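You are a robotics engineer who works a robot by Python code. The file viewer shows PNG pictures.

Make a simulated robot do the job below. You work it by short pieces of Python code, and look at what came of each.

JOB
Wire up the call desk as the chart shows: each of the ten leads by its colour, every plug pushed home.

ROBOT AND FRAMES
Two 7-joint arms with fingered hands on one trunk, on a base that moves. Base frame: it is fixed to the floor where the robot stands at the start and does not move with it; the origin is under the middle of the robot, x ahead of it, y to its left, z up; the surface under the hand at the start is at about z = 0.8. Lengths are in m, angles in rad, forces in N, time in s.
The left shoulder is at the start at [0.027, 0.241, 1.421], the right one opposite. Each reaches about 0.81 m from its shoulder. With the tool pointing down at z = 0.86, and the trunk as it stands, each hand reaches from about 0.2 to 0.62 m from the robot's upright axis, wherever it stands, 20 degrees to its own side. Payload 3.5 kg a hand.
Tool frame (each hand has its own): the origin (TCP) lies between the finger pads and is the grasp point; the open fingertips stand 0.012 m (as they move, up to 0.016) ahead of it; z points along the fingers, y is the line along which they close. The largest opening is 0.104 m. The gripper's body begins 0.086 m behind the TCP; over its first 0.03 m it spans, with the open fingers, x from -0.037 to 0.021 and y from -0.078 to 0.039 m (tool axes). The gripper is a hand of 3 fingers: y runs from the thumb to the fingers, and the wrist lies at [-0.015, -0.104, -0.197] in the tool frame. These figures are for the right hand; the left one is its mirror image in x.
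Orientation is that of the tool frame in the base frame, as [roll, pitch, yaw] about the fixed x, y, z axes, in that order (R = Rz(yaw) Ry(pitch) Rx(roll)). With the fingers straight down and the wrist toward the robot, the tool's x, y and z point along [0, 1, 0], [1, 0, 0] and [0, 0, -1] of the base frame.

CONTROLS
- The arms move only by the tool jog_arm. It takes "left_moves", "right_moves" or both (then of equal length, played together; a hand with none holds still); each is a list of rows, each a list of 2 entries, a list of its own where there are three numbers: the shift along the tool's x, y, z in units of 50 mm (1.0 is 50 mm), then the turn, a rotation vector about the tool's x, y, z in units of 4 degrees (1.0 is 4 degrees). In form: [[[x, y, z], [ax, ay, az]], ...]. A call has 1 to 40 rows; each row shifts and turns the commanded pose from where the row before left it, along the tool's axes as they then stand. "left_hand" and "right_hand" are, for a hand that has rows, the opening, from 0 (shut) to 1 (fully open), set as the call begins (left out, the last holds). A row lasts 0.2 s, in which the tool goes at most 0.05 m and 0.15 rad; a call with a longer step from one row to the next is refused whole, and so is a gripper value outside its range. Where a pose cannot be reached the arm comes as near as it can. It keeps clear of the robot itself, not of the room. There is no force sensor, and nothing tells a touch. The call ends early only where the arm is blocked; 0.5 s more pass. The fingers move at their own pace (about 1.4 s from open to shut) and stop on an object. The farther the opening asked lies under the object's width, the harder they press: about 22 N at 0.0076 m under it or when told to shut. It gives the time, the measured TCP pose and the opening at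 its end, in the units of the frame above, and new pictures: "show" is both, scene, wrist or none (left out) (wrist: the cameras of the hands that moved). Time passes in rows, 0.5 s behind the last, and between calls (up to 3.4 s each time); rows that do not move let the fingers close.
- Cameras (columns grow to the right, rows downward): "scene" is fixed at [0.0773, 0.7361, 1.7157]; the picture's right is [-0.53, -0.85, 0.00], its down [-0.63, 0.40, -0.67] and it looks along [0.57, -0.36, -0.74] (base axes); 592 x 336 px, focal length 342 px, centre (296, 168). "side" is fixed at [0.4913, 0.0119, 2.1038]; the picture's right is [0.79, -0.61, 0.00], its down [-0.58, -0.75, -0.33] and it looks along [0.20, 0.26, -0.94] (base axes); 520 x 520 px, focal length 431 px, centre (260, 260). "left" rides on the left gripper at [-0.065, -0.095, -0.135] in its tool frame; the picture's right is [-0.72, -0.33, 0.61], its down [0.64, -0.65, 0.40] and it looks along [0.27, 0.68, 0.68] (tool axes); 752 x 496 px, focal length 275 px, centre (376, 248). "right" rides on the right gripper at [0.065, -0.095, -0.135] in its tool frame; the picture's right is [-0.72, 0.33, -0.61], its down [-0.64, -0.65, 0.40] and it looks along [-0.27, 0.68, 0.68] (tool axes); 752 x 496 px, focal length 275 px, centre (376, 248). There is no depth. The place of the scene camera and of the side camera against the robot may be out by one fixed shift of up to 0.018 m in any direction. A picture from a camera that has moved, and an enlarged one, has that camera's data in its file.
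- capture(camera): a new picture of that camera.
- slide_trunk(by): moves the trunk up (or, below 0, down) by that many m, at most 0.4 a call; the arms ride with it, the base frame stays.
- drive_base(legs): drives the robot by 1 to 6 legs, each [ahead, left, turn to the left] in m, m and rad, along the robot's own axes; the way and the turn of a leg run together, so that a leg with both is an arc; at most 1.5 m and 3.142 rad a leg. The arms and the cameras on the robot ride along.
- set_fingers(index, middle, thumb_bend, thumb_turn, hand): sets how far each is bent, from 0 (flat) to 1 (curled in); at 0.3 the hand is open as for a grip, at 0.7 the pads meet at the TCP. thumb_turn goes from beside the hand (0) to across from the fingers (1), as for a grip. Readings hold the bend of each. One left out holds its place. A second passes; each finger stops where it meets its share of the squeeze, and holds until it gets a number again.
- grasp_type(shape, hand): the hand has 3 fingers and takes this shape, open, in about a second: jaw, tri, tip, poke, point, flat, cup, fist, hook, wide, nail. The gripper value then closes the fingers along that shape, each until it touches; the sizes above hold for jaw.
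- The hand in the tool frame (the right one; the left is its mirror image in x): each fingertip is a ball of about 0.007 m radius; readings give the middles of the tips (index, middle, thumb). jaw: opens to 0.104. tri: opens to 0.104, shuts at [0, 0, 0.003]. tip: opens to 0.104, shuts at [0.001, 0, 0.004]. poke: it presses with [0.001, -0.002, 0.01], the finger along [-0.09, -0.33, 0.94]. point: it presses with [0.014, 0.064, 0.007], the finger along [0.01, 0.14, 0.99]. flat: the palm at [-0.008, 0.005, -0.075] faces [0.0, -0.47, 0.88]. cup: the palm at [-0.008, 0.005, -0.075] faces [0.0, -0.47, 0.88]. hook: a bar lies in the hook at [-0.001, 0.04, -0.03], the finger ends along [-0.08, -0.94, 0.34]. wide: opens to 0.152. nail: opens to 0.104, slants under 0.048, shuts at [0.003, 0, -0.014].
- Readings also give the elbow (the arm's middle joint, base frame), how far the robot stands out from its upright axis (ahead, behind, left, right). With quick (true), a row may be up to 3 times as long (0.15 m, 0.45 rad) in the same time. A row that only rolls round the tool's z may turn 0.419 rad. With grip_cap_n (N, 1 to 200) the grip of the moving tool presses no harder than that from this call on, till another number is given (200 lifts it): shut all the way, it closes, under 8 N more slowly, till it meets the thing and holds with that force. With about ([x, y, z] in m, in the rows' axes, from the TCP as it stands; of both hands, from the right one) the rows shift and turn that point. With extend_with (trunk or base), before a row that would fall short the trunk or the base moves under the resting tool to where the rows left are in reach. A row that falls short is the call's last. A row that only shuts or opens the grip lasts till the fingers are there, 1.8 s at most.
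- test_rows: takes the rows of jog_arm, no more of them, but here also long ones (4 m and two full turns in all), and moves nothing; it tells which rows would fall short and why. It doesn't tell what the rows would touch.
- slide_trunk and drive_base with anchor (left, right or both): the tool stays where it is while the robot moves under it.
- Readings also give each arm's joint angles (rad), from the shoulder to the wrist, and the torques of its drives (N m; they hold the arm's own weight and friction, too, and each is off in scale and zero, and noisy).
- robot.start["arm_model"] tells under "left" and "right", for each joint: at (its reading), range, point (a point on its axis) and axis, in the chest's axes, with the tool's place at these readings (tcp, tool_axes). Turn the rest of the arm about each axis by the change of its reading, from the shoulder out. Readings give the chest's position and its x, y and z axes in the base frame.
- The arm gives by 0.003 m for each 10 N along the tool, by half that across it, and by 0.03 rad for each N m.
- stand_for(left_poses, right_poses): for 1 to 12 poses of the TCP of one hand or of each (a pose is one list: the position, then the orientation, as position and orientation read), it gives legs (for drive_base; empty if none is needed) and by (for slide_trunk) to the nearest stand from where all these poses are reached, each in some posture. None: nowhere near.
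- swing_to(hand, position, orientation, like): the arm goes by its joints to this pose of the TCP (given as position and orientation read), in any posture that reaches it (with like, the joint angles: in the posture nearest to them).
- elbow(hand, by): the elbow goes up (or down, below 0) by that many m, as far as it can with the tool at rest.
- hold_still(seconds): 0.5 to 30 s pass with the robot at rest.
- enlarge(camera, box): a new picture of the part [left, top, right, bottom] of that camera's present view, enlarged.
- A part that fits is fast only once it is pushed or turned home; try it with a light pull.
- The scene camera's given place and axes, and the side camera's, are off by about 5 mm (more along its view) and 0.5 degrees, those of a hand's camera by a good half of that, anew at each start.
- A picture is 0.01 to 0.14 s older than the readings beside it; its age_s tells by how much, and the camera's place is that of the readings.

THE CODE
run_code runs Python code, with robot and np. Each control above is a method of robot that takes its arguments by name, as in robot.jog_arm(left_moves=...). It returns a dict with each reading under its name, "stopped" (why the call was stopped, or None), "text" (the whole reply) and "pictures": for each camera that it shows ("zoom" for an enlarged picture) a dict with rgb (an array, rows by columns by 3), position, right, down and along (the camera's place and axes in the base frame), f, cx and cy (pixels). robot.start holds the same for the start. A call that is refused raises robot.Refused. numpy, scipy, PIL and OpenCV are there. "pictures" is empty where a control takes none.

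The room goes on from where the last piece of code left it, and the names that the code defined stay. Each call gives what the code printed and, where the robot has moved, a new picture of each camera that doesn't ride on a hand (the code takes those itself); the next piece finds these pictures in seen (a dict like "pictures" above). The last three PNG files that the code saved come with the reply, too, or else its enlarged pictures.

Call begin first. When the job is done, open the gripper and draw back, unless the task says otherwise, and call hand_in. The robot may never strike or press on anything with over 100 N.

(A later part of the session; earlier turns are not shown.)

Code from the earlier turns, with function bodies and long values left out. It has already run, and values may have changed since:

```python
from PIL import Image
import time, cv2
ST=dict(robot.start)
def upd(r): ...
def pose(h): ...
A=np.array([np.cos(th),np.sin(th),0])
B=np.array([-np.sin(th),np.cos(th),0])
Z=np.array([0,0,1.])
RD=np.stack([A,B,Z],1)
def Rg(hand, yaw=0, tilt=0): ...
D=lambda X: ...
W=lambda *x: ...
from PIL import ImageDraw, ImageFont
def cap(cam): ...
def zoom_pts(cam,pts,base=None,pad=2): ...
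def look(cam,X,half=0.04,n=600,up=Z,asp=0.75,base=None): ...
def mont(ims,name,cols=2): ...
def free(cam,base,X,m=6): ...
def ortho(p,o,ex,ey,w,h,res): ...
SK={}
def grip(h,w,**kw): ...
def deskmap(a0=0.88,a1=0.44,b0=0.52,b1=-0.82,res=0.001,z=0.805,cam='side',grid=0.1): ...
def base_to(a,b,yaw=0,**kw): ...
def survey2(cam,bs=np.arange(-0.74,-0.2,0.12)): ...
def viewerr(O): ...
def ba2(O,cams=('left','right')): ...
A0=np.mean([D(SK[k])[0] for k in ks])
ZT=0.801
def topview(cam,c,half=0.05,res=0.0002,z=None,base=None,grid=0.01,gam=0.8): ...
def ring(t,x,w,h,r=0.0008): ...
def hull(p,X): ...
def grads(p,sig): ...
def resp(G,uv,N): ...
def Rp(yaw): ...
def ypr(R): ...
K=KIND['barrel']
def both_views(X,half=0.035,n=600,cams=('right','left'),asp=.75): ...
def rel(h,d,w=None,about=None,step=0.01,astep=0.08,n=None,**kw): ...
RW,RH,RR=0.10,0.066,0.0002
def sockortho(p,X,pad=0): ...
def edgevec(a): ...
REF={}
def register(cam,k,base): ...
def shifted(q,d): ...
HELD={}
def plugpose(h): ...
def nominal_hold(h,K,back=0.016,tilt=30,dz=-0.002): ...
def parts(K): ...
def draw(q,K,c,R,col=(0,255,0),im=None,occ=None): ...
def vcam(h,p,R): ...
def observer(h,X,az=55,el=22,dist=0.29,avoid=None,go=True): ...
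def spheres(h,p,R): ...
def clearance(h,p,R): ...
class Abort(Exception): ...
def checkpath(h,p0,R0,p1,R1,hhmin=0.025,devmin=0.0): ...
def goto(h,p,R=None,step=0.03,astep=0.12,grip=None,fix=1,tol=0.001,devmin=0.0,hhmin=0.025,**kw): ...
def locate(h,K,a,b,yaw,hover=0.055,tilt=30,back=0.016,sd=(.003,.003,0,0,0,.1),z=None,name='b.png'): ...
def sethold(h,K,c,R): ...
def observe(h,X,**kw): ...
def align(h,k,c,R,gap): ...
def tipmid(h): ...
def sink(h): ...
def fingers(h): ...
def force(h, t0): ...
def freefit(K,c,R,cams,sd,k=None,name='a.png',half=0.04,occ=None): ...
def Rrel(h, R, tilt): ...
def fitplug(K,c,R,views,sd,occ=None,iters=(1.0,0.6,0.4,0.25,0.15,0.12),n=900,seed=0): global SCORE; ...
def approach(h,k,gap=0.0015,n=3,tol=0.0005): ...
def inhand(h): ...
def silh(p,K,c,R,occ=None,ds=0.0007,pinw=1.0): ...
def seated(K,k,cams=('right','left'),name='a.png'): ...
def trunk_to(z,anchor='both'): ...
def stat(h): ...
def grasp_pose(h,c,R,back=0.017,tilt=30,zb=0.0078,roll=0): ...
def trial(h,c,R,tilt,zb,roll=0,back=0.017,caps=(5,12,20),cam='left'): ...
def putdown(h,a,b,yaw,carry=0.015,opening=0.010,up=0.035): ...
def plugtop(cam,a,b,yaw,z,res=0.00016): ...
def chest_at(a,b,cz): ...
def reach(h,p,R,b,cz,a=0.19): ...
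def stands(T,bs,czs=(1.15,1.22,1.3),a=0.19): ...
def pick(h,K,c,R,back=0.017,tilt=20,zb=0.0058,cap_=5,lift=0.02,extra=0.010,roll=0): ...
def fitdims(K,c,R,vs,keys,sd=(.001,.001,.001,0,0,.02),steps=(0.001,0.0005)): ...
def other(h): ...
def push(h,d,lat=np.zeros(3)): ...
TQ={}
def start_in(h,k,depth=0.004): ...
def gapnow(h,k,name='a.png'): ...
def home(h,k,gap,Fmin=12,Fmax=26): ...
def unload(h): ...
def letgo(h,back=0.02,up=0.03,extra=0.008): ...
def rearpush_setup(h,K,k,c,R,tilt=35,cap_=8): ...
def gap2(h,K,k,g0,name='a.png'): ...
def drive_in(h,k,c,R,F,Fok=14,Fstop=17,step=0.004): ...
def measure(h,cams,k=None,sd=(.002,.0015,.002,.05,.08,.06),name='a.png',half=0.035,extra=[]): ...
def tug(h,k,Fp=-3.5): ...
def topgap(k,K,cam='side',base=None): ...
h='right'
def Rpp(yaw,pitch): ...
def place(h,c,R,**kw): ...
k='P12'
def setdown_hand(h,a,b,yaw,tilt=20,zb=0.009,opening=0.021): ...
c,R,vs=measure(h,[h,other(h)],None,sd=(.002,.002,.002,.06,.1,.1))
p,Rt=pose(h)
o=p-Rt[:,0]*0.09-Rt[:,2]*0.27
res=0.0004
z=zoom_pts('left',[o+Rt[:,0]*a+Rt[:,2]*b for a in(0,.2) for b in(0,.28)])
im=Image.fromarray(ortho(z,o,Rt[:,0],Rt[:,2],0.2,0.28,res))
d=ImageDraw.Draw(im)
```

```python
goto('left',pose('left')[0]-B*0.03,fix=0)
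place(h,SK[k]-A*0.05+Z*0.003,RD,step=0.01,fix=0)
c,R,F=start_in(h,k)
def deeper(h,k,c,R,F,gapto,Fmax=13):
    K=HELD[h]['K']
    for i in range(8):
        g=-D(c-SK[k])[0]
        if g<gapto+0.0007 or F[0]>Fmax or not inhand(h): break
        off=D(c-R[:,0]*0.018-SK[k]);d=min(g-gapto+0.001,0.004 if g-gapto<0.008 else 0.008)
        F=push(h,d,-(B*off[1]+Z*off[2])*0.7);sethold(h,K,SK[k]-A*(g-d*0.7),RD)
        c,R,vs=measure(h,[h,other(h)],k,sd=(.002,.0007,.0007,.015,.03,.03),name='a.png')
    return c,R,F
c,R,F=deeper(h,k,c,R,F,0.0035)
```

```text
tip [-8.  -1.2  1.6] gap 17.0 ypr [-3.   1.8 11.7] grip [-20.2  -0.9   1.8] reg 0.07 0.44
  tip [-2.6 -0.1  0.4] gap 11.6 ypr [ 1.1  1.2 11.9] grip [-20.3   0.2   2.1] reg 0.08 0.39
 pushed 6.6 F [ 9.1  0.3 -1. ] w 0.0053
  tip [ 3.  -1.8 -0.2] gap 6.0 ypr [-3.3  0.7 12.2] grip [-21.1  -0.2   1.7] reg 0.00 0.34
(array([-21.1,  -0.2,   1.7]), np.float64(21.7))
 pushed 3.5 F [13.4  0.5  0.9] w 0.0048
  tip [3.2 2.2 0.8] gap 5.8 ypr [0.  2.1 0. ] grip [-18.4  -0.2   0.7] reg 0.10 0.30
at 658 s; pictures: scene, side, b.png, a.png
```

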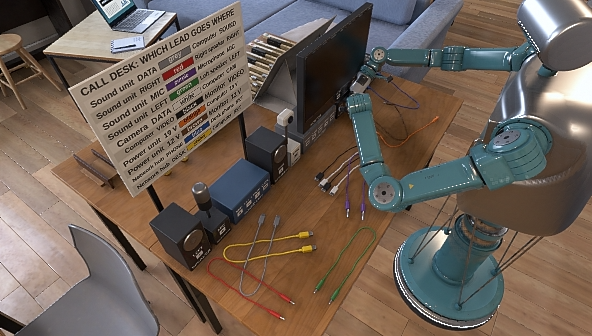

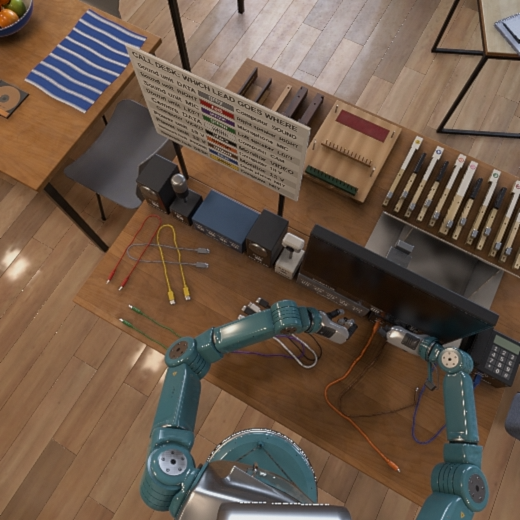

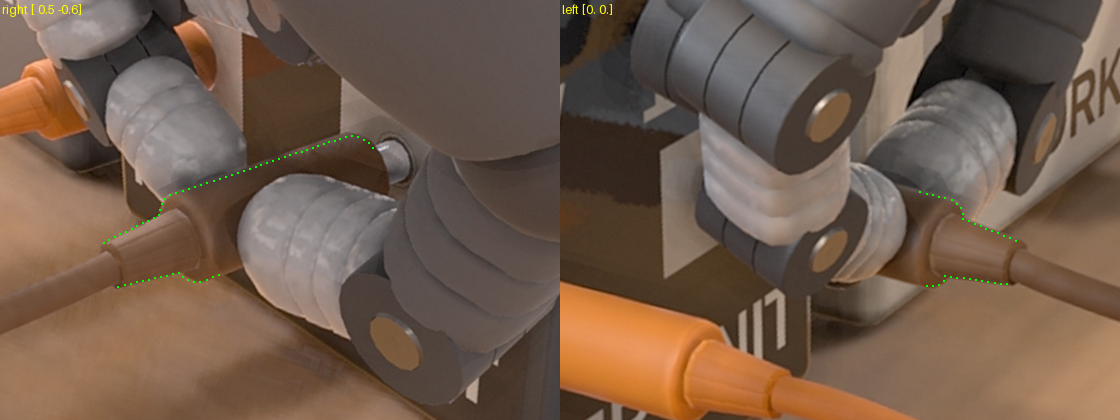

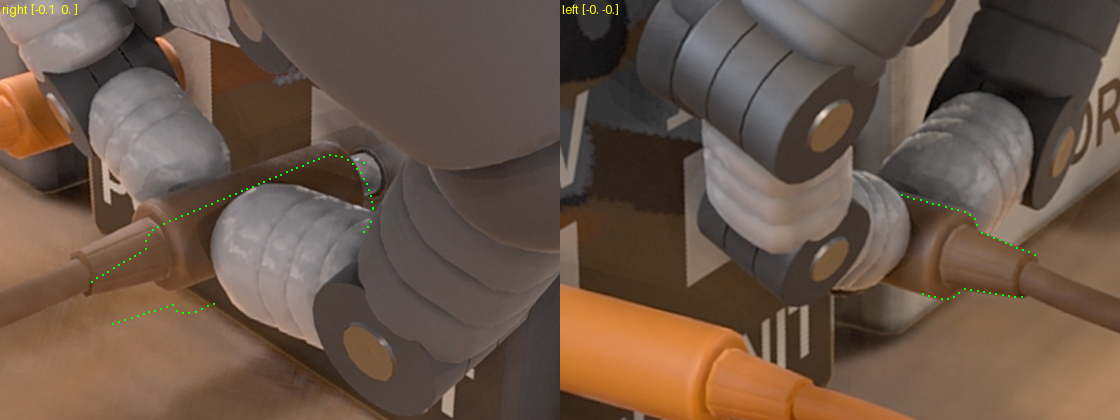

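```python
def front(h,p=None,R=None):
    if p is None: p,R=pose(h)
    s=1 if h=='right' else -1
    P=np.array([[-.021,.04,-.028],[-.021,0,-.03],[-.034,.02,-.09],[-.034,-.02,-.09],[-.047,-.03,-.112],[-.047,-.06,-.12],[-.05,-.07,-.16],[-.05,-.13,-.2],[-.05,-.08,-.22]])*[s,1,1]
    return ((A0-D(p+P@R.T)[:,0])*1e3).round(0)
print(front(h),ypr(np.stack([-pose(h)[1][:,0],pose(h)[1][:,1],-pose(h)[1][:,2]],1)))
def register(cam,k,base,dbg=False):
    X=SK[k];p=zoom_pts(cam,[X+B*i*(RW/2+.004)+Z*j*(RH/2+.004) for i in(-1,1) for j in(-1,1)],base)
    s=edgevec(sockortho(p,X,0.005));t=edgevec(REF[k]);m=cv2.matchTemplate(s,t,cv2.TM_CCORR)/(t**2).sum()
    yy,xx=np.indices(m.shape);m2=m*np.exp(-((yy-25)**2+(xx-25)**2)/(2*22.**2));_,_,_,(u,v)=cv2.minMaxLoc(m2)
    if not(1<u<49 and 1<v<49): return np.zeros(3),0
    sub=m[v-1:v+2,u-1:u+2];dv,du=np.unravel_index(sub.argmax(),(3,3));u+=du-1;v+=dv-1;mx=m[v,u]
    far=(yy-v)**2+(xx-u)**2>7**2;ratio=mx/max(m[far].max(),1e-6)
    pk=lambda a,b,c:np.clip(0.5*(a-c)/(a-2*b+c),-1,1)
    du,dv=u+pk(*m[v,u-1:u+2])-25,v+pk(*m[v-1:v+2,u])-25
    if dbg: print(cam,k,'mx %.2f ratio %.2f'%(mx,ratio),du*.2,dv*.2)
    q=mx if mx>0.2 else (max(mx,0.11) if ratio>1.25 and mx>0.04 else 0)
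    return B*du*RR+Z*dv*RR,q
b=cap('right')
for kk in('P19','P12','NET'): register('right',kk,b,True)
mont([sockortho(b,SK['P12'],0.005),look('side',pose(h)[0]+Z*.1-B*.05,0.1,560,up=A)],'b.png')
```

```text
[ 5.  4.  8.  6. -1. -1.  6. 14. 21.] [-0.9 15.1 12.9]
right P19 mx 0.05 ratio 0.95 0.1486738920211792 0.787747197598219
right P12 mx 0.10 ratio 1.01 3.7962282299995422 0.8720259606838227
right NET mx 0.41 ratio 2.24 1.1387922823429109 0.12292010784149171
at 658 s; pictures: b.png
```

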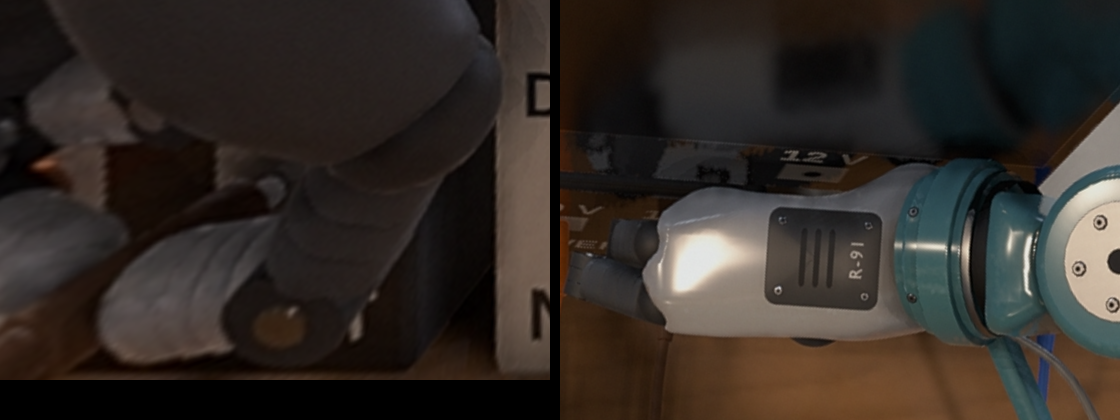

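```python
rel(h,-A*0.003);print(force(h,TQ[h]))
grip(h,K['W']+0.007,grip_cap_n=6)
rel(h,-A*0.008+Z*0.02,step=0.006);rel(h,-A*0.025+Z*0.01,step=0.01)
upd(robot.grasp_type(shape='tip',hand=h));grip(h,K['W']+0.009)
goto(h,SK[k]-A*0.045+Z*0.04,Rg(h,0,32),fix=0,step=0.01)
c,R=freefit(K,SK[k]-A*0.0055,RD,[h,other(h)],(.002,.001,.001,0,.1,.06),k,half=0.035,occ=fingers(h))
```

```text
[7.8 1.  1.2]
plug [ 0.8502 -0.4138  0.8408] [-3.9  3.   0.1] tip-socket [ 3.76 -0.05  0.27] shoulder [-5.21  0.56 -0.2 ]
at 666 s; pictures: scene, side, a.png
```

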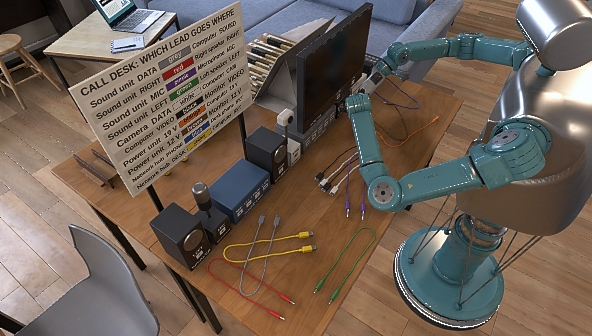

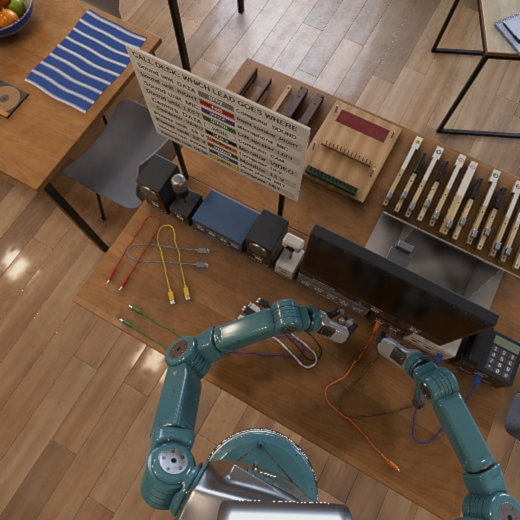

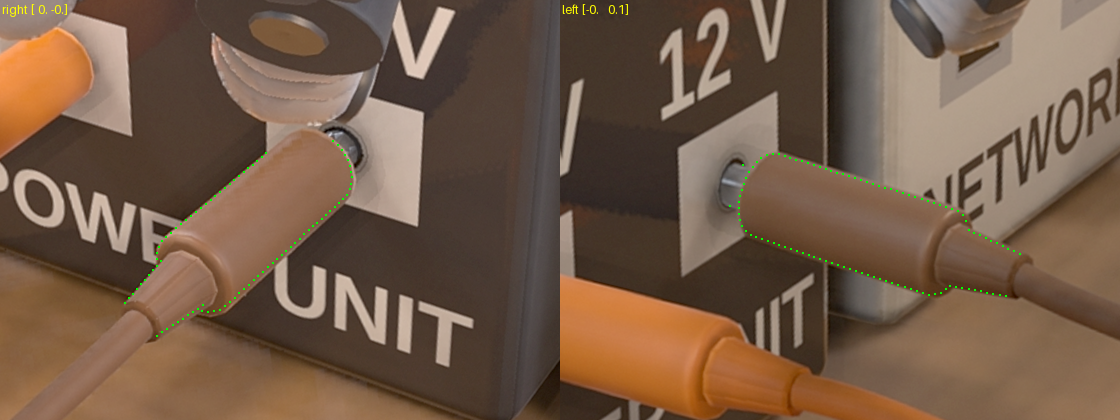

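```python
_reg=register
def register(cam,k,base):
    d,q=_reg(cam,k,base)
    if q>=0.2: return d,q
    for kk in sorted(SK,key=lambda x:np.linalg.norm(SK[x]-SK[k]))[1:5]:
        if np.linalg.norm(SK[kk]-SK[k])>0.135 or not free(cam,base,SK[kk],-5): continue
        d2,q2=_reg(cam,kk,base)
        if q2>=0.2: return d2,q2
    return d,q
def regrip(h,K,k,c,R,back=0.019,tilt=32,extra=0.009):
    Rh=Rg(h,0,tilt);g=c-R[:,0]*back-Z*0.0007;p=g-Rh@tipmid(h)
    goto(h,p+Z*0.02-A*0.008,Rh,grip=(K['W']+extra)/0.104,grip_cap_n=8,fix=0,step=0.012)
    goto(h,p,Rh,step=0.006,fix=1,tol=0.0008)
    TQ[h]=np.array(ST[h+'_joint torques'])
    grip(h,0,grip_cap_n=8);grip(h,0,grip_cap_n=20);stat(h);sethold(h,K,c,R);HELD[h].update(tilt=tilt,roll=0)
    c,R,vs=measure(h,[h,other(h)],k,sd=(.0015,.001,.001,.015,.04,.04),name='a.png')
    return c,R,force(h,TQ[h])
c,R,F=regrip(h,K,k,c,R)
c,R,F=drive_in(h,k,c,R,F,Fok=13,Fstop=18,step=0.003)
```

```text
right [ 0.8285 -0.4122  0.8407] w 0.0059 bend [0.68, 1.0, 0.68, 1.0] tips [[1.7, 9.4, 4.4], [0.1, -11.1, 3.1]] tip z [35.1 37. ]
  tip [3.5 0.5 0.5] gap 5.5 ypr [-2.6  2.7  0. ] grip [-20.3  -0.6  -3.1] reg 0.25 0.42
 pushed 3.0 F [4.9 0.9 0.1] w 0.0059
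  tip [3.3 0.6 0.5] gap 5.7 ypr [-1.1  1.4  0. ] grip [-20.   -1.6  -2.7] reg 0.24 0.42
 pushed 3.0 F [ 8.6 -0.3 -0.1] w 0.006
  tip [3.7 0.6 0.5] gap 5.3 ypr [-1.   1.2  0. ] grip [-20.6  -1.8  -2.4] reg 0.21 0.45
 pushed 3.0 F [12.1 -0.6  0.1] w 0.006
  tip [4.6 0.7 0.4] gap 4.4 ypr [-0.1  0.8  0. ] grip [-18.9  -1.   -3. ] reg 0.22 0.43
 pushed 3.0 F [11.2 -1.3 -0.1] w 0.006
  tip [8.3 0.4 0.2] gap 0.7 ypr [ 1.8 -0.5  0. ] grip [-19.3   0.9  -2.7] reg 0.26 0.40
 pushed 3.0 F [13.4 -2.5 -1. ] w 0.006
  tip [8.9 0.6 0.3] gap 0.1 ypr [ 2.1  0.6 -0. ] grip [-18.4  -1.   -3.1] reg 0.25 0.39
at 675 s; pictures: scene, side, a.png
```

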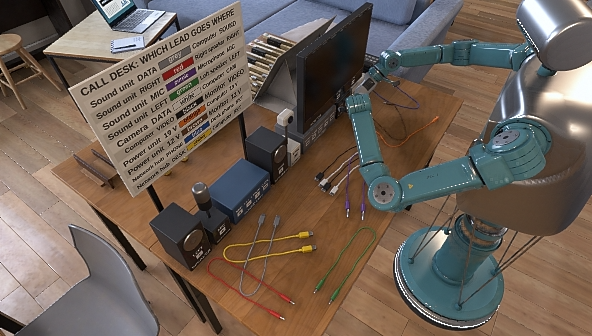

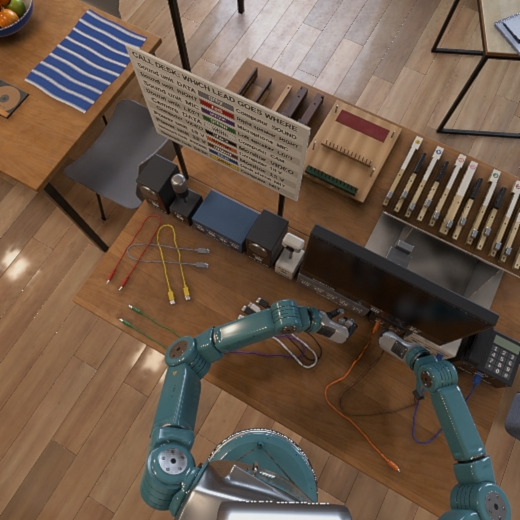

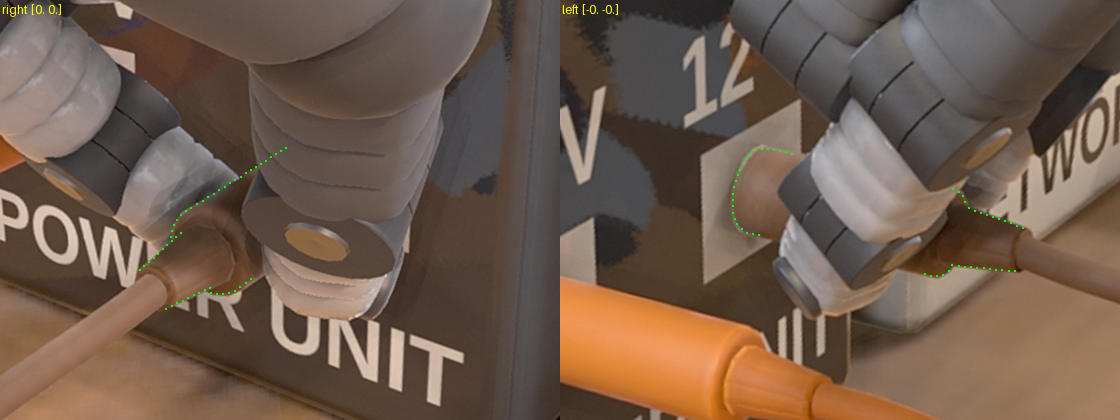

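```python
def finish(h,K,k,extra=0.008):
    push(h,0.0015);letgo(h,back=0.035,up=0.045,extra=extra);return seated(K,k)
c,R=finish(h,K,k)
goto('left',W(0.66,-0.15,0.98),Rg('left',0,35),fix=0)
goto(h,W(0.68,-0.70,0.98),Rg(h,0,30),fix=0)
deskmap(a0=0.88,a1=0.45,b0=-0.1,b1=-0.8,res=0.0007).save('b.png')
```

```text
pushed 1.5 F [14.3 -3.1  0.4] w 0.0061
plug [ 0.8554 -0.4145  0.8412] [ 2.9  0.1 -0. ] tip-socket [ 2.11 -0.07  0.16] shoulder [ 0.02 -0.18  0.16]
at 685 s; pictures: scene, side, a.png, b.png
```

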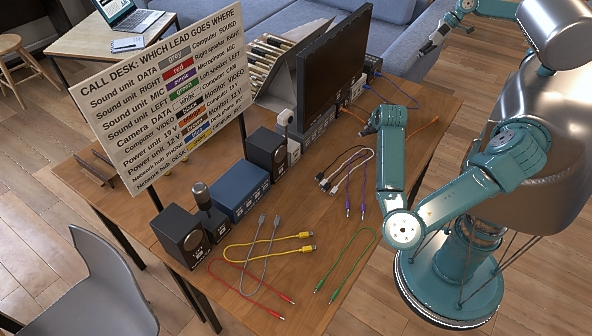

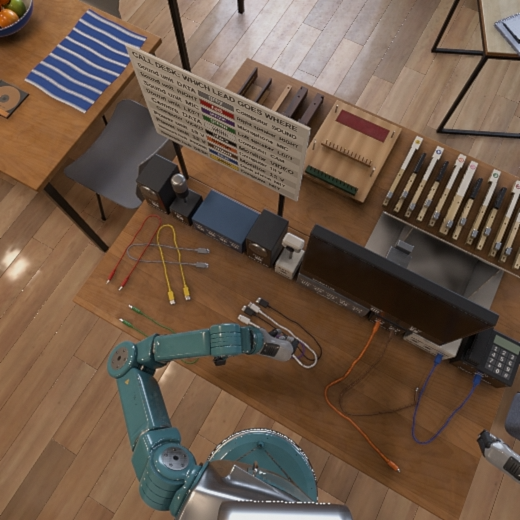

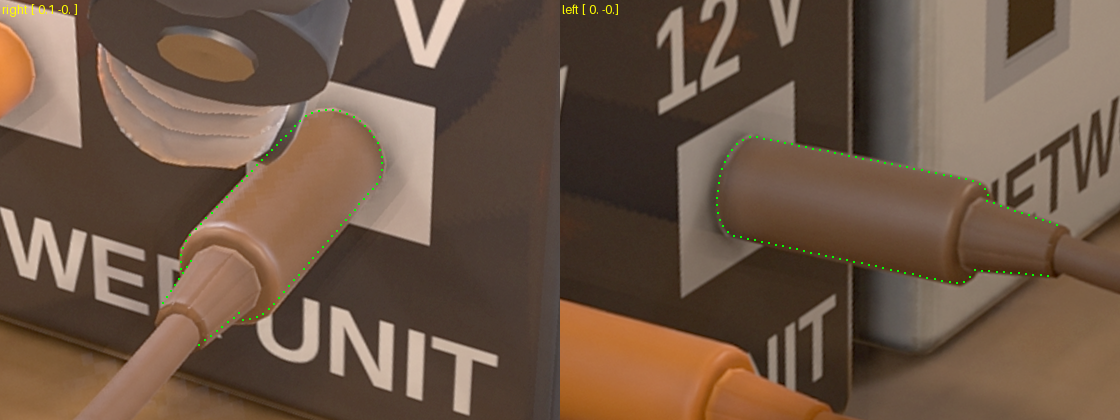

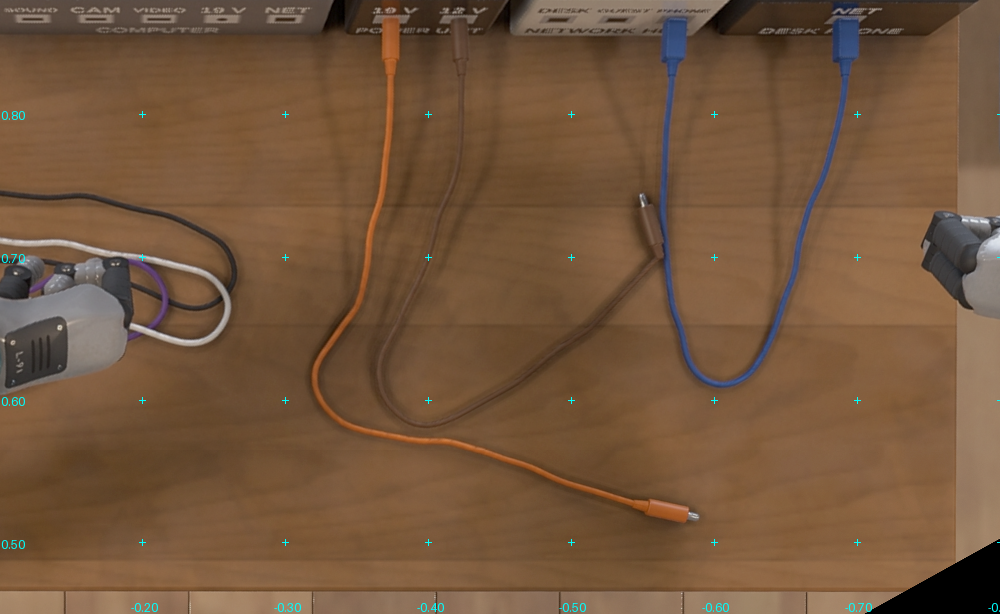

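```python
def sweep(h,pts,yaw=0,tilt=10,zb=0.0085,w=0.002):
    Rh=Rg(h,yaw,tilt);P=[W(a,b,ZT+zb)-Rh@tipmid(h) for a,b in pts]
    goto(h,P[0]+Z*0.04,Rh,grip=w/0.104,grip_cap_n=6,fix=0);goto(h,P[0]+Z*0.012,Rh,fix=1);T0=np.array(ST[h+'_joint torques'])
    goto(h,P[0],Rh,step=0.006,fix=0);print(force(h,T0))
    for p in P[1:]: goto(h,p,Rh,step=0.005,fix=0)
    rel(h,Z*0.05,step=0.012)
sweep(h,[(0.66,-0.546),(0.695,-0.485)])
goto(h,W(0.68,-0.70,0.98),Rg(h,0,30),fix=0)
deskmap(a0=0.88,a1=0.55,b0=-0.3,b1=-0.7,res=0.0005).save('b.png')
```

```text
[ 0.8 -0.1 -2.2]
at 697 s; pictures: scene, side, b.png
```

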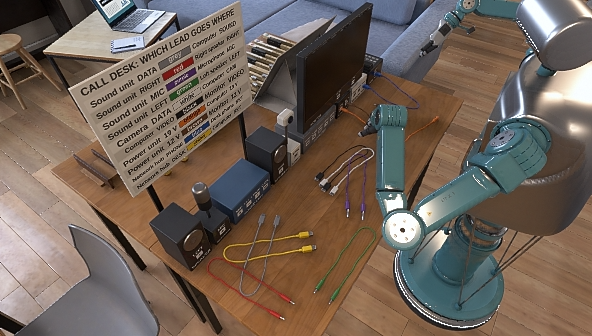

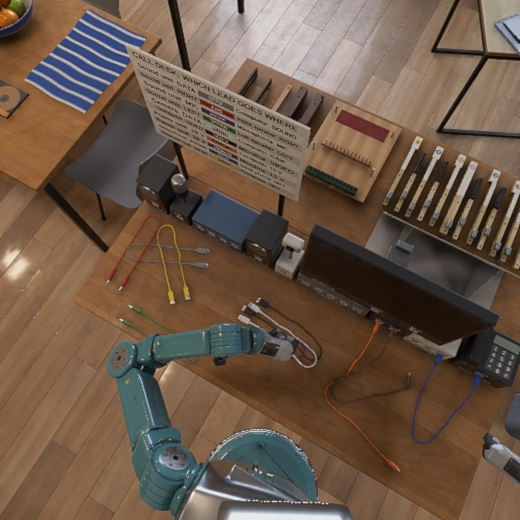

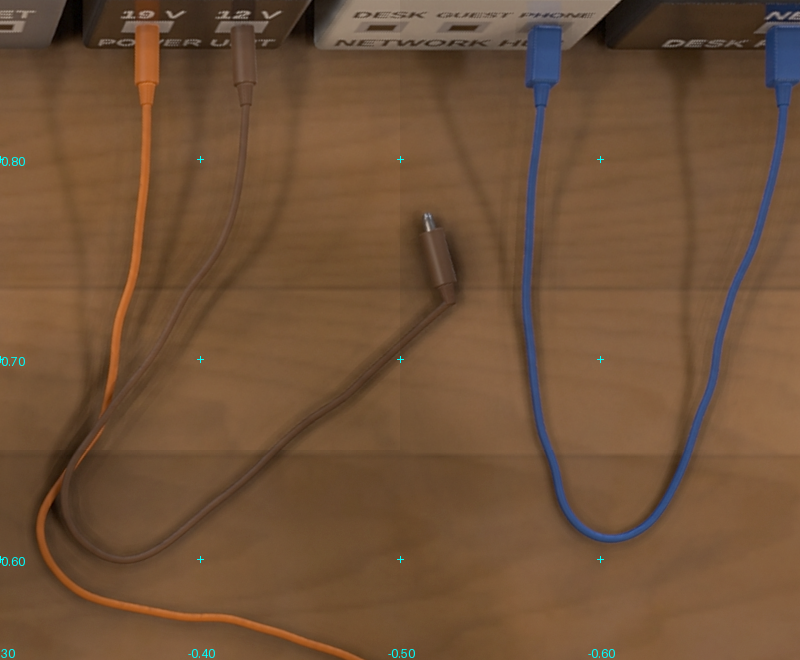

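```python
k='m12'
upd(robot.grasp_type(shape='nail',hand=h))
c,R,im=locate(h,K,0.764,-0.516,14,tilt=24,back=0.020)
pick(h,K,c,R,back=0.020,tilt=24,zb=0.0058,cap_=5,lift=0.012,extra=0.008)
grip(h,0,grip_cap_n=20);HELD[h]['roll']=0
place(h,W(0.77,-0.50,0.90),RD,step=0.01,fix=0)
place(h,SK[k]-A*0.06+Z*0.003,RD,step=0.01,fix=0)
observe('left',SK[k])
c,R,vs=measure(h,[h,other(h)],None,sd=(.002,.002,.002,.06,.12,.12))
def homeclear(h,k):
    K=HELD[h]['K'];x=HELD[h]['R'][:,0];up=Rg(h,0,HELD[h].get('tilt',30)).T@Z;y=np.cross(up,x);y/=np.linalg.norm(y);Rt=RD@np.stack([x,y,np.cross(x,y)],1).T
    return front(h,SK[k]-Rt@HELD[h]['c'],Rt)
print(homeclear(h,k))
```

```text
located [ 0.7646 -0.5154  0.8065] [15.  0.  0.] shift [0.6 0.6 0. ]
down F [-3.3 -2.2 -2.2]
right [ 0.7522 -0.5177  0.7954] w 0.0196 bend [0.72, 0.93, 0.5, 1.0] tips [[2.9, 16.9, -13.5], [2.6, -17.7, -15.0]] tip z [5.7 7. ]
right [ 0.751  -0.5191  0.8045] w 0.0067 bend [0.75, 0.98, 0.5, 1.0] tips [[2.5, 8.7, -13.9], [2.5, -13.7, -14.8]] tip z [15.3 16. ]
  plug [ 0.7944 -0.4541  0.9253] ypr [-2.   5.5 -0.3] grip (array([-21.5,  -0.5,   1.8]), np.float64(21.8))
[ 4.  3. 10.  9.  3.  5. 14. 25. 32.]
at 713 s; pictures: scene, side, b.png, a.png
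```

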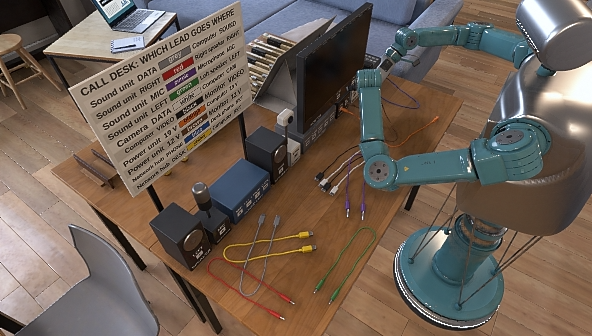

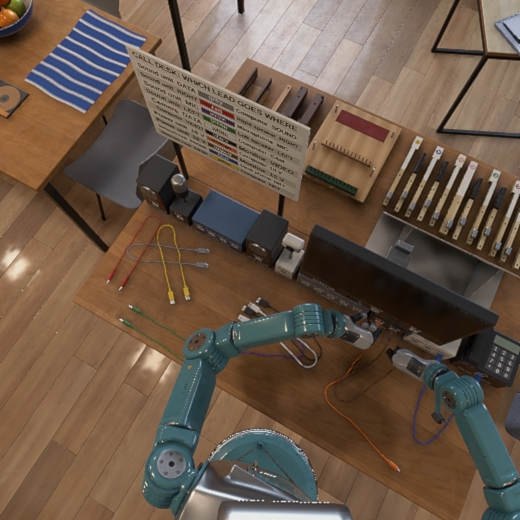

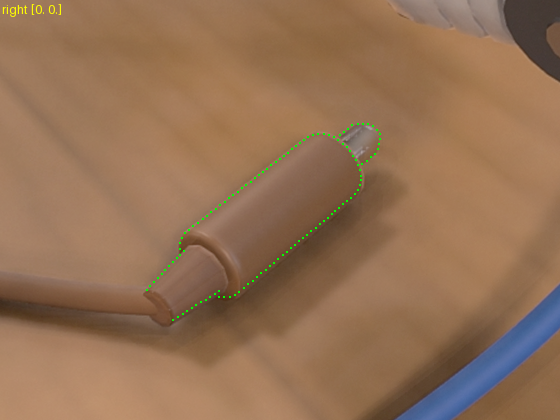

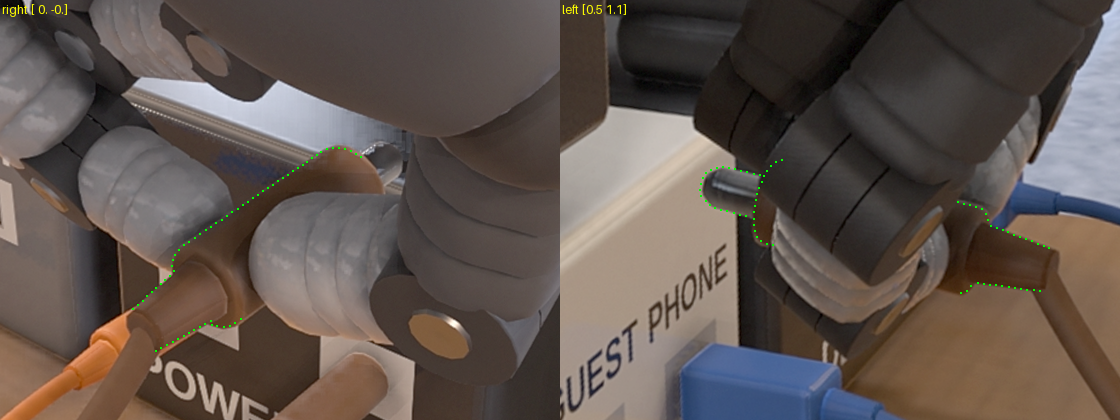

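```python
c,R,e=approach(h,k,gap=0.002)
```

```text
tip [-8.2  1.5 -1.3] gap 17.2 ypr [0.4 0.3 0. ] grip [-21.4  -0.4   2.1] reg 0.76 0.25
  tip [-2.2  0.7  0.1] gap 11.2 ypr [ 4.  -0.1 -0.1] grip [-20.5   0.9   2.7] reg 0.69 0.72
  tip [-0.9  0.9  1.3] gap 9.9 ypr [-0.4  1.3 -0.1] grip [-20.7   1.1   2.2] reg 0.75 0.73
  tip [-2.   0.3  0. ] gap 11.0 ypr [ 0.4 -0.6  0. ] grip [-20.5   0.2   1.7] reg 0.74 0.72
at 717 s; pictures: scene, side, a.png
```

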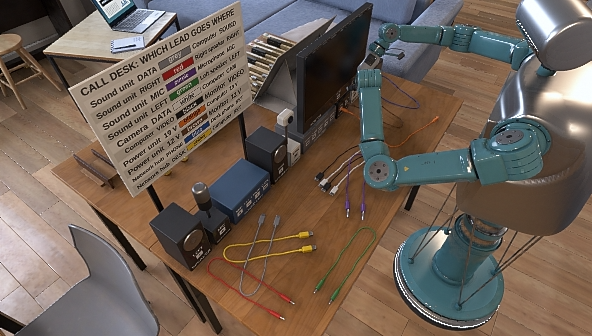

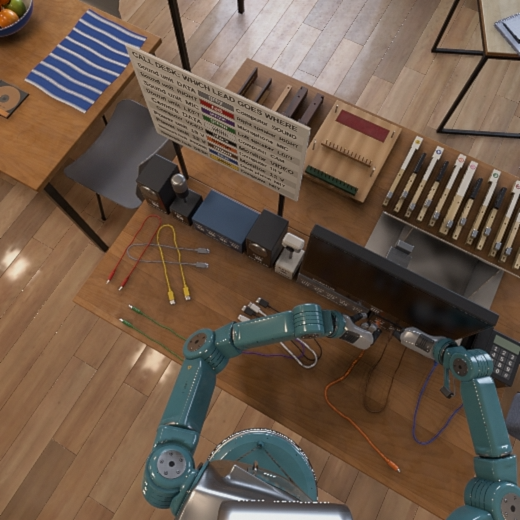

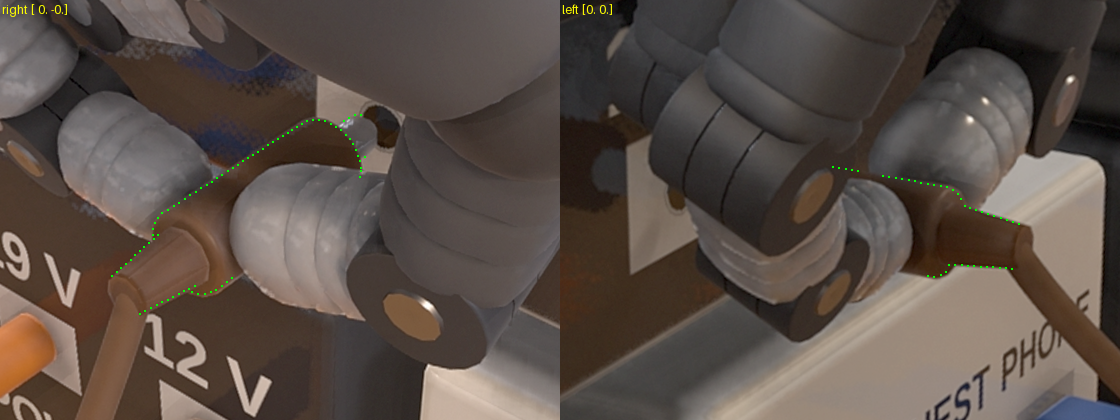

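```python
def enter(h,k,e,depth=0.004):
    TQ[h]=np.array(ST[h+'_joint torques']);F=push(h,depth-e[0],-B*e[1]-Z*e[2])
    c,R,vs=measure(h,[h,other(h)],k,sd=(.002,.001,.001,.02,.03,.03),name='b.png');return c,R,F
c,R,F=enter(h,k,e)
c,R,F=drive_in(h,k,c,R,F,Fok=13,Fstop=17,step=0.003)
```

```text
pushed 6.0 F [ 1.3 -1.1  1.8] w 0.0051
  tip [ 2.7 -1.  -1. ] gap 6.3 ypr [-2.6 -1.8  0.1] grip [-20.3   0.9   0.8] reg 0.64 0.72
 pushed 3.0 F [ 6.4 -2.2  2.2] w 0.0049
  tip [ 4.  -0.5 -0.5] gap 5.0 ypr [-3.  -0.9 -0. ] grip [-18.4   0.9   1.5] reg 0.73 0.72
 pushed 3.0 F [10.4 -2.   1.4] w 0.0049
  tip [ 4.9 -0.7 -0.6] gap 4.1 ypr [-3.6  0.3  0. ] grip [-19.2  -0.    1.9] reg 0.72 0.73
 pushed 3.0 F [ 8.7 -3.3  2. ] w 0.0049
  tip [ 7.6 -0.8 -0.7] gap 1.4 ypr [-1.7 -1.  -0. ] grip [-18.8   0.2   1.8] reg 0.71 0.73
 pushed 3.0 F [13.4 -2.4  3.2] w 0.0049
  tip [ 9.3 -1.  -1.1] gap -0.3 ypr [-0.  -1.3 -0. ] grip [-18.3   2.2   1.8] reg 0.63 0.74
at 722 s; pictures: scene, side, b.png, a.png
```

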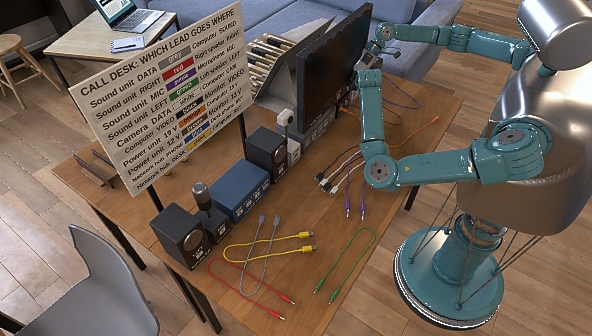

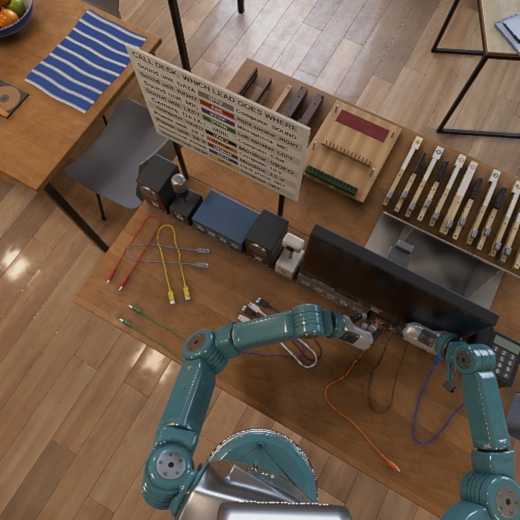

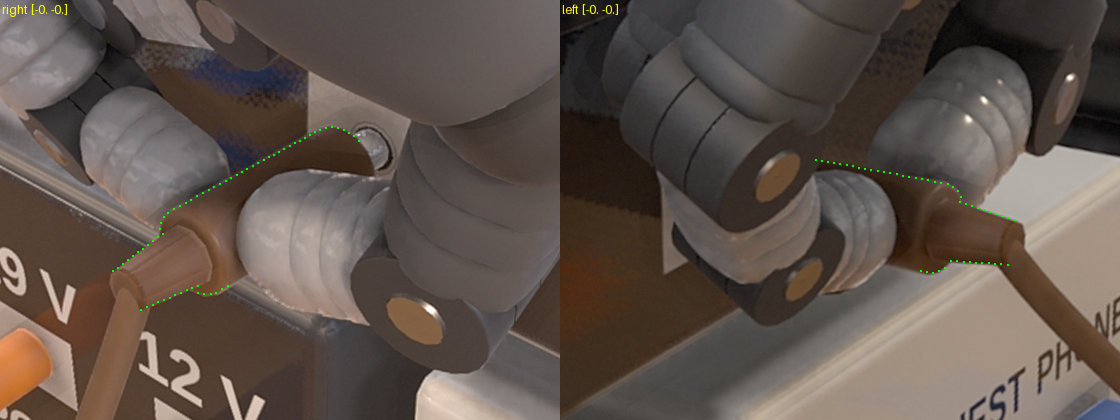

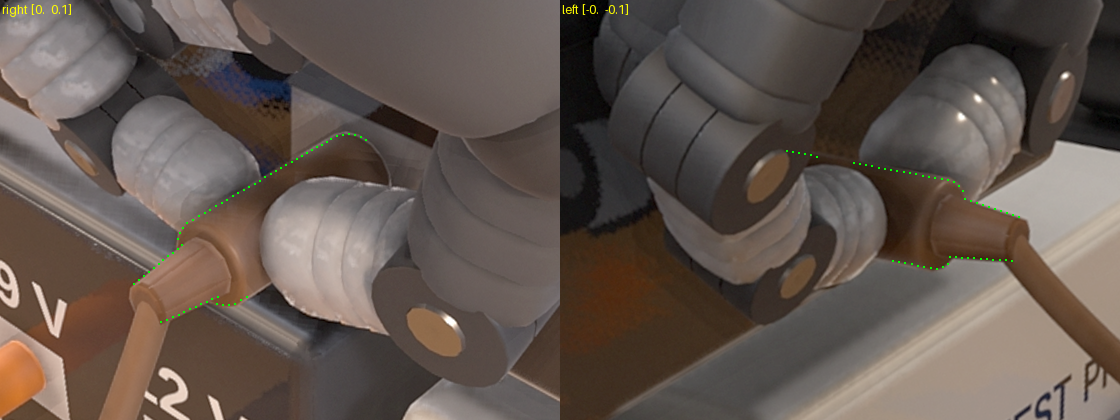

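```python
c,R=finish(h,K,k)
goto('left',W(0.68,-0.10,0.99),Rg('left',0,35),fix=0)
goto(h,W(0.70,-0.56,0.97),Rg(h,-20,25),fix=0)
trunk_to(1.28)
goto(h,W(0.56,-0.62,0.92),Rg(h,-70,24),fix=0)
c,R,im=locate(h,K,0.519,-0.58,-105,tilt=24,back=0.020,sd=(.005,.005,0,0,0,.15))
```

```text
pushed 1.5 F [15.1 -2.9  3.8] w 0.0049
plug [ 0.8552 -0.4484  0.9233] [ 2.5 -0.1  0. ] tip-socket [1.91 1.1  0.13] shoulder [-0.19  1.01  0.13]
chest [ 0.2248 -0.3228  1.2766]
located [ 0.5192 -0.583   0.8065] [-101.9   -0.    -0. ] shift [ 0.2 -3.   0. ]
at 737 s; pictures: scene, side, a.png, b.png
```

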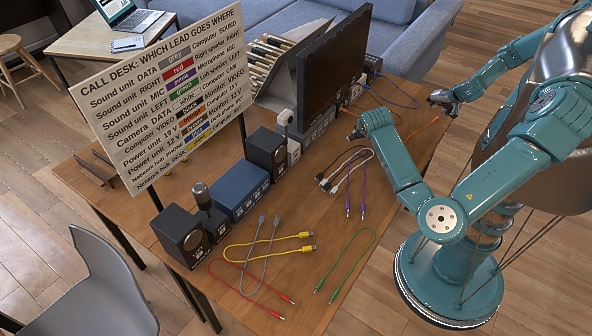

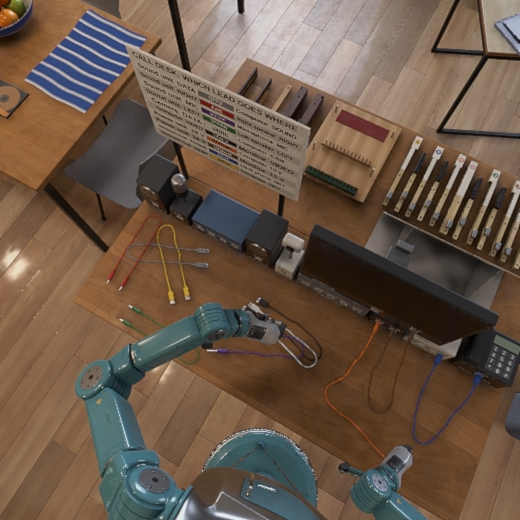

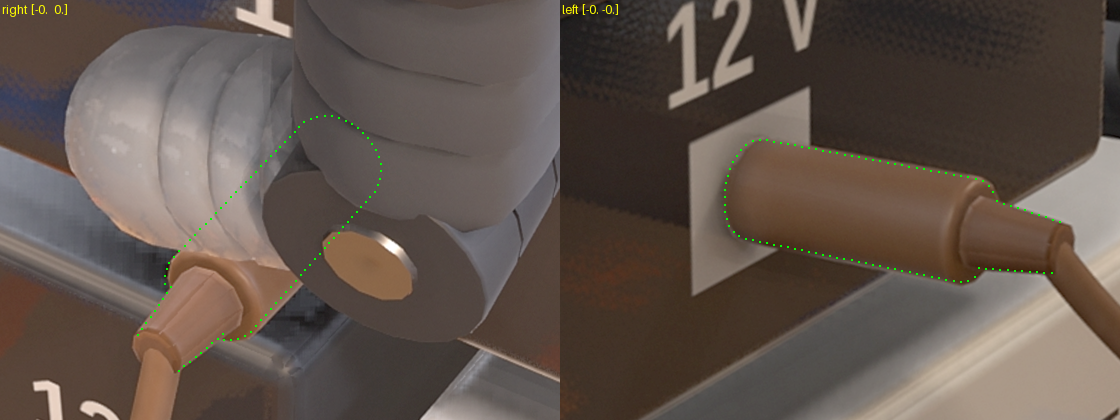

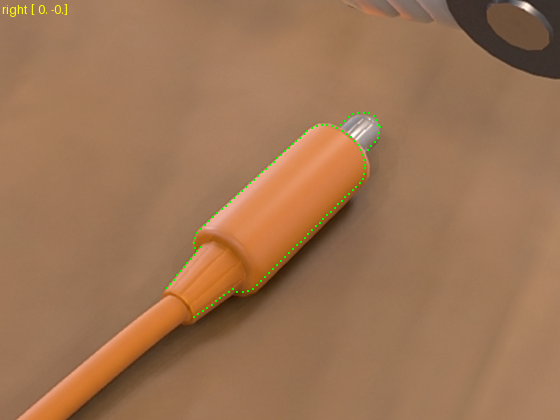

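```python
k='c19'
pick(h,K,c,R,back=0.020,tilt=24,zb=0.0058,cap_=5,lift=0.012,extra=0.009)
grip(h,0,grip_cap_n=20);HELD[h]['roll']=0
goto('left',W(0.66,0.06,0.99),Rg('left',0,35),fix=0)
place(h,W(0.62,-0.48,0.98),Rp(-45),step=0.012,fix=0)
place(h,W(0.66,-0.28,1.0),Rp(0),step=0.012,fix=0)
place(h,W(0.74,-0.25,0.88),Rp(0),step=0.012,fix=0)
base_to(0.2,-0.17,anchor='right');trunk_to(1.16)
place(h,SK[k]-A*0.06+Z*0.005,RD,step=0.01,fix=0)
observe('left',SK[k])
c,R,vs=measure(h,[h,other(h)],None,sd=(.002,.002,.002,.06,.12,.12));print(homeclear(h,k))
```

```text
down F [ 0.8  1.7 -4.6]
right [ 0.5217 -0.5742  0.7951] w 0.021 bend [0.72, 0.93, 0.5, 1.0] tips [[2.8, 16.0, -14.0], [2.1, -18.2, -15.4]] tip z [5.8 7.3]
right [ 0.5214 -0.5718  0.8057] w 0.0073 bend [0.75, 0.97, 0.5, 1.0] tips [[2.1, 10.5, -14.0], [2.2, -13.5, -15.4]] tip z [16.6 17.9]
base at [ 0.1981 -0.1714] 1.2
chest [ 0.2589 -0.1678  1.1618]
  plug [ 0.7942 -0.2564  0.8505] ypr [-2.1 13.9 -0.1] grip (array([-17. ,   1.4,   3.5]), np.float64(22.7))
[ -3.  -4.  -6.  -7. -16. -16. -12.  -8.  -2.]
at 767 s; pictures: scene, side, a.png
```

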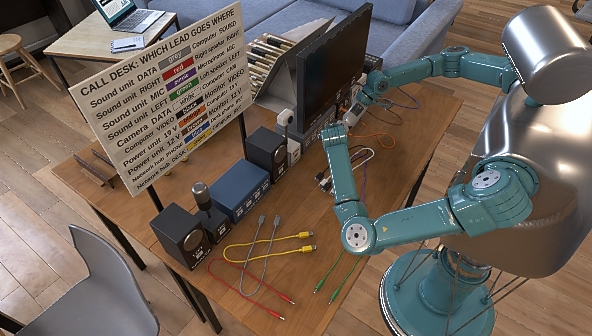

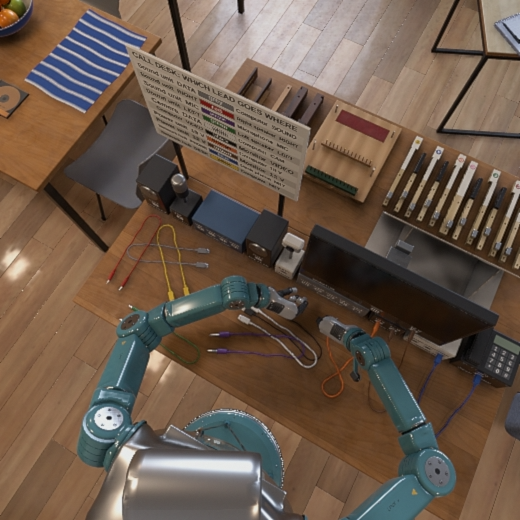

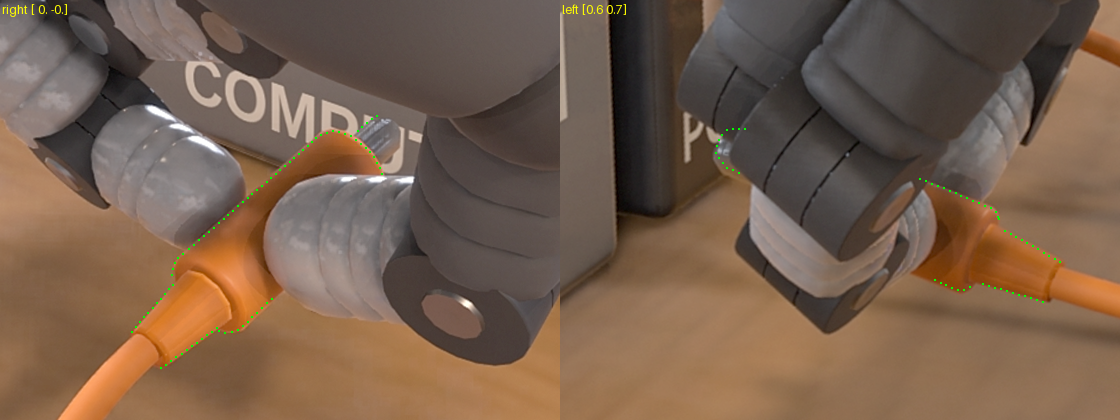

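```python
setdown_hand(h,0.775,-0.255,0,tilt=24)
mont([topview(h,W(0.78,-0.255,0.8065),0.06,0.00024)],'b.png')
```

```text
at 773 s; pictures: scene, side, b.png
```

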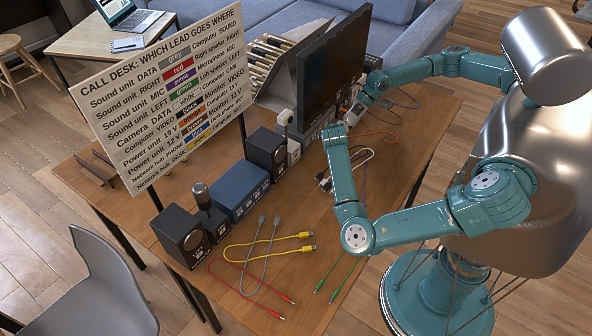

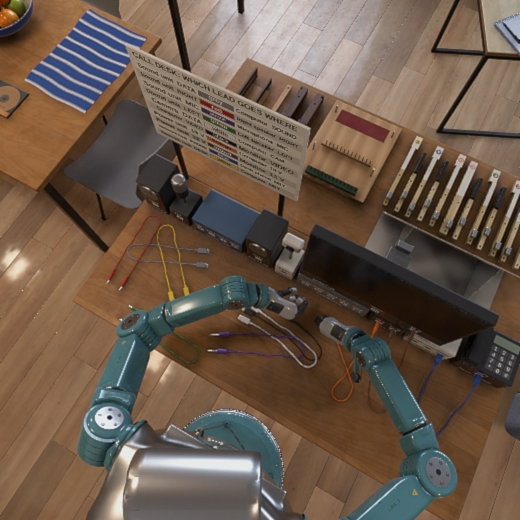

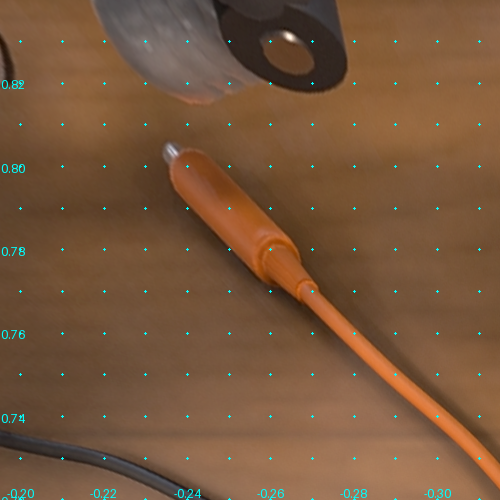

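```python
goto('right',W(0.72,-0.42,0.97),Rg('right',0,35),fix=0)
upd(robot.grasp_type(shape='tip',hand='right'))
h='left';upd(robot.grasp_type(shape='nail',hand=h))
goto(h,W(0.76,-0.22,0.90),Rg(h,25,28),fix=0,grip=0.2)
c,R,im=locate(h,K,0.7985,-0.242,42,tilt=24,back=0.020);print(front(h,*grasp_pose(h,c,R,.02,24,.0058)))
pick(h,K,c,R,back=0.020,tilt=24,zb=0.0058,cap_=5,lift=0.012,extra=0.009)
grip(h,0,grip_cap_n=20);HELD[h]['roll']=0
place(h,SK[k]-A*0.06+Z*0.003,RD,step=0.008,astep=0.07,fix=0)
observe('right',SK[k])
c,R,vs=measure(h,[h,other(h)],None,sd=(.002,.002,.002,.06,.12,.12));print(homeclear(h,k))
```

```text
located [ 0.7969 -0.2431  0.8065] [44.  0. -0.] shift [-1.6 -1.1  0. ]
[ 33.  62.  57.  85.  90. 113. 129. 183. 154.]
down F [-0.1  1.7 -4. ]
left [ 0.7876 -0.2518  0.7972] w 0.0196 bend [0.72, 0.93, 0.5, 1.0] tips [[-2.8, 17.1, -13.6], [-1.6, -18.4, -15.1]] tip z [7.5 9.3]
left [ 0.7887 -0.2501  0.8054] w 0.0074 bend [0.75, 0.98, 0.5, 1.0] tips [[-3.1, 9.9, -14.1], [-2.6, -12.8, -15.3]] tip z [16.  17.3]
  plug [ 0.7932 -0.2534  0.8457] ypr [ 1.1  5.  -0.2] grip (array([-19.8,  -0.3,   2.5]), np.float64(21.6))
[ 3.  3. 10. 10.  4.  6. 16. 29. 36.]
at 797 s; pictures: scene, side, b.png, a.png
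```

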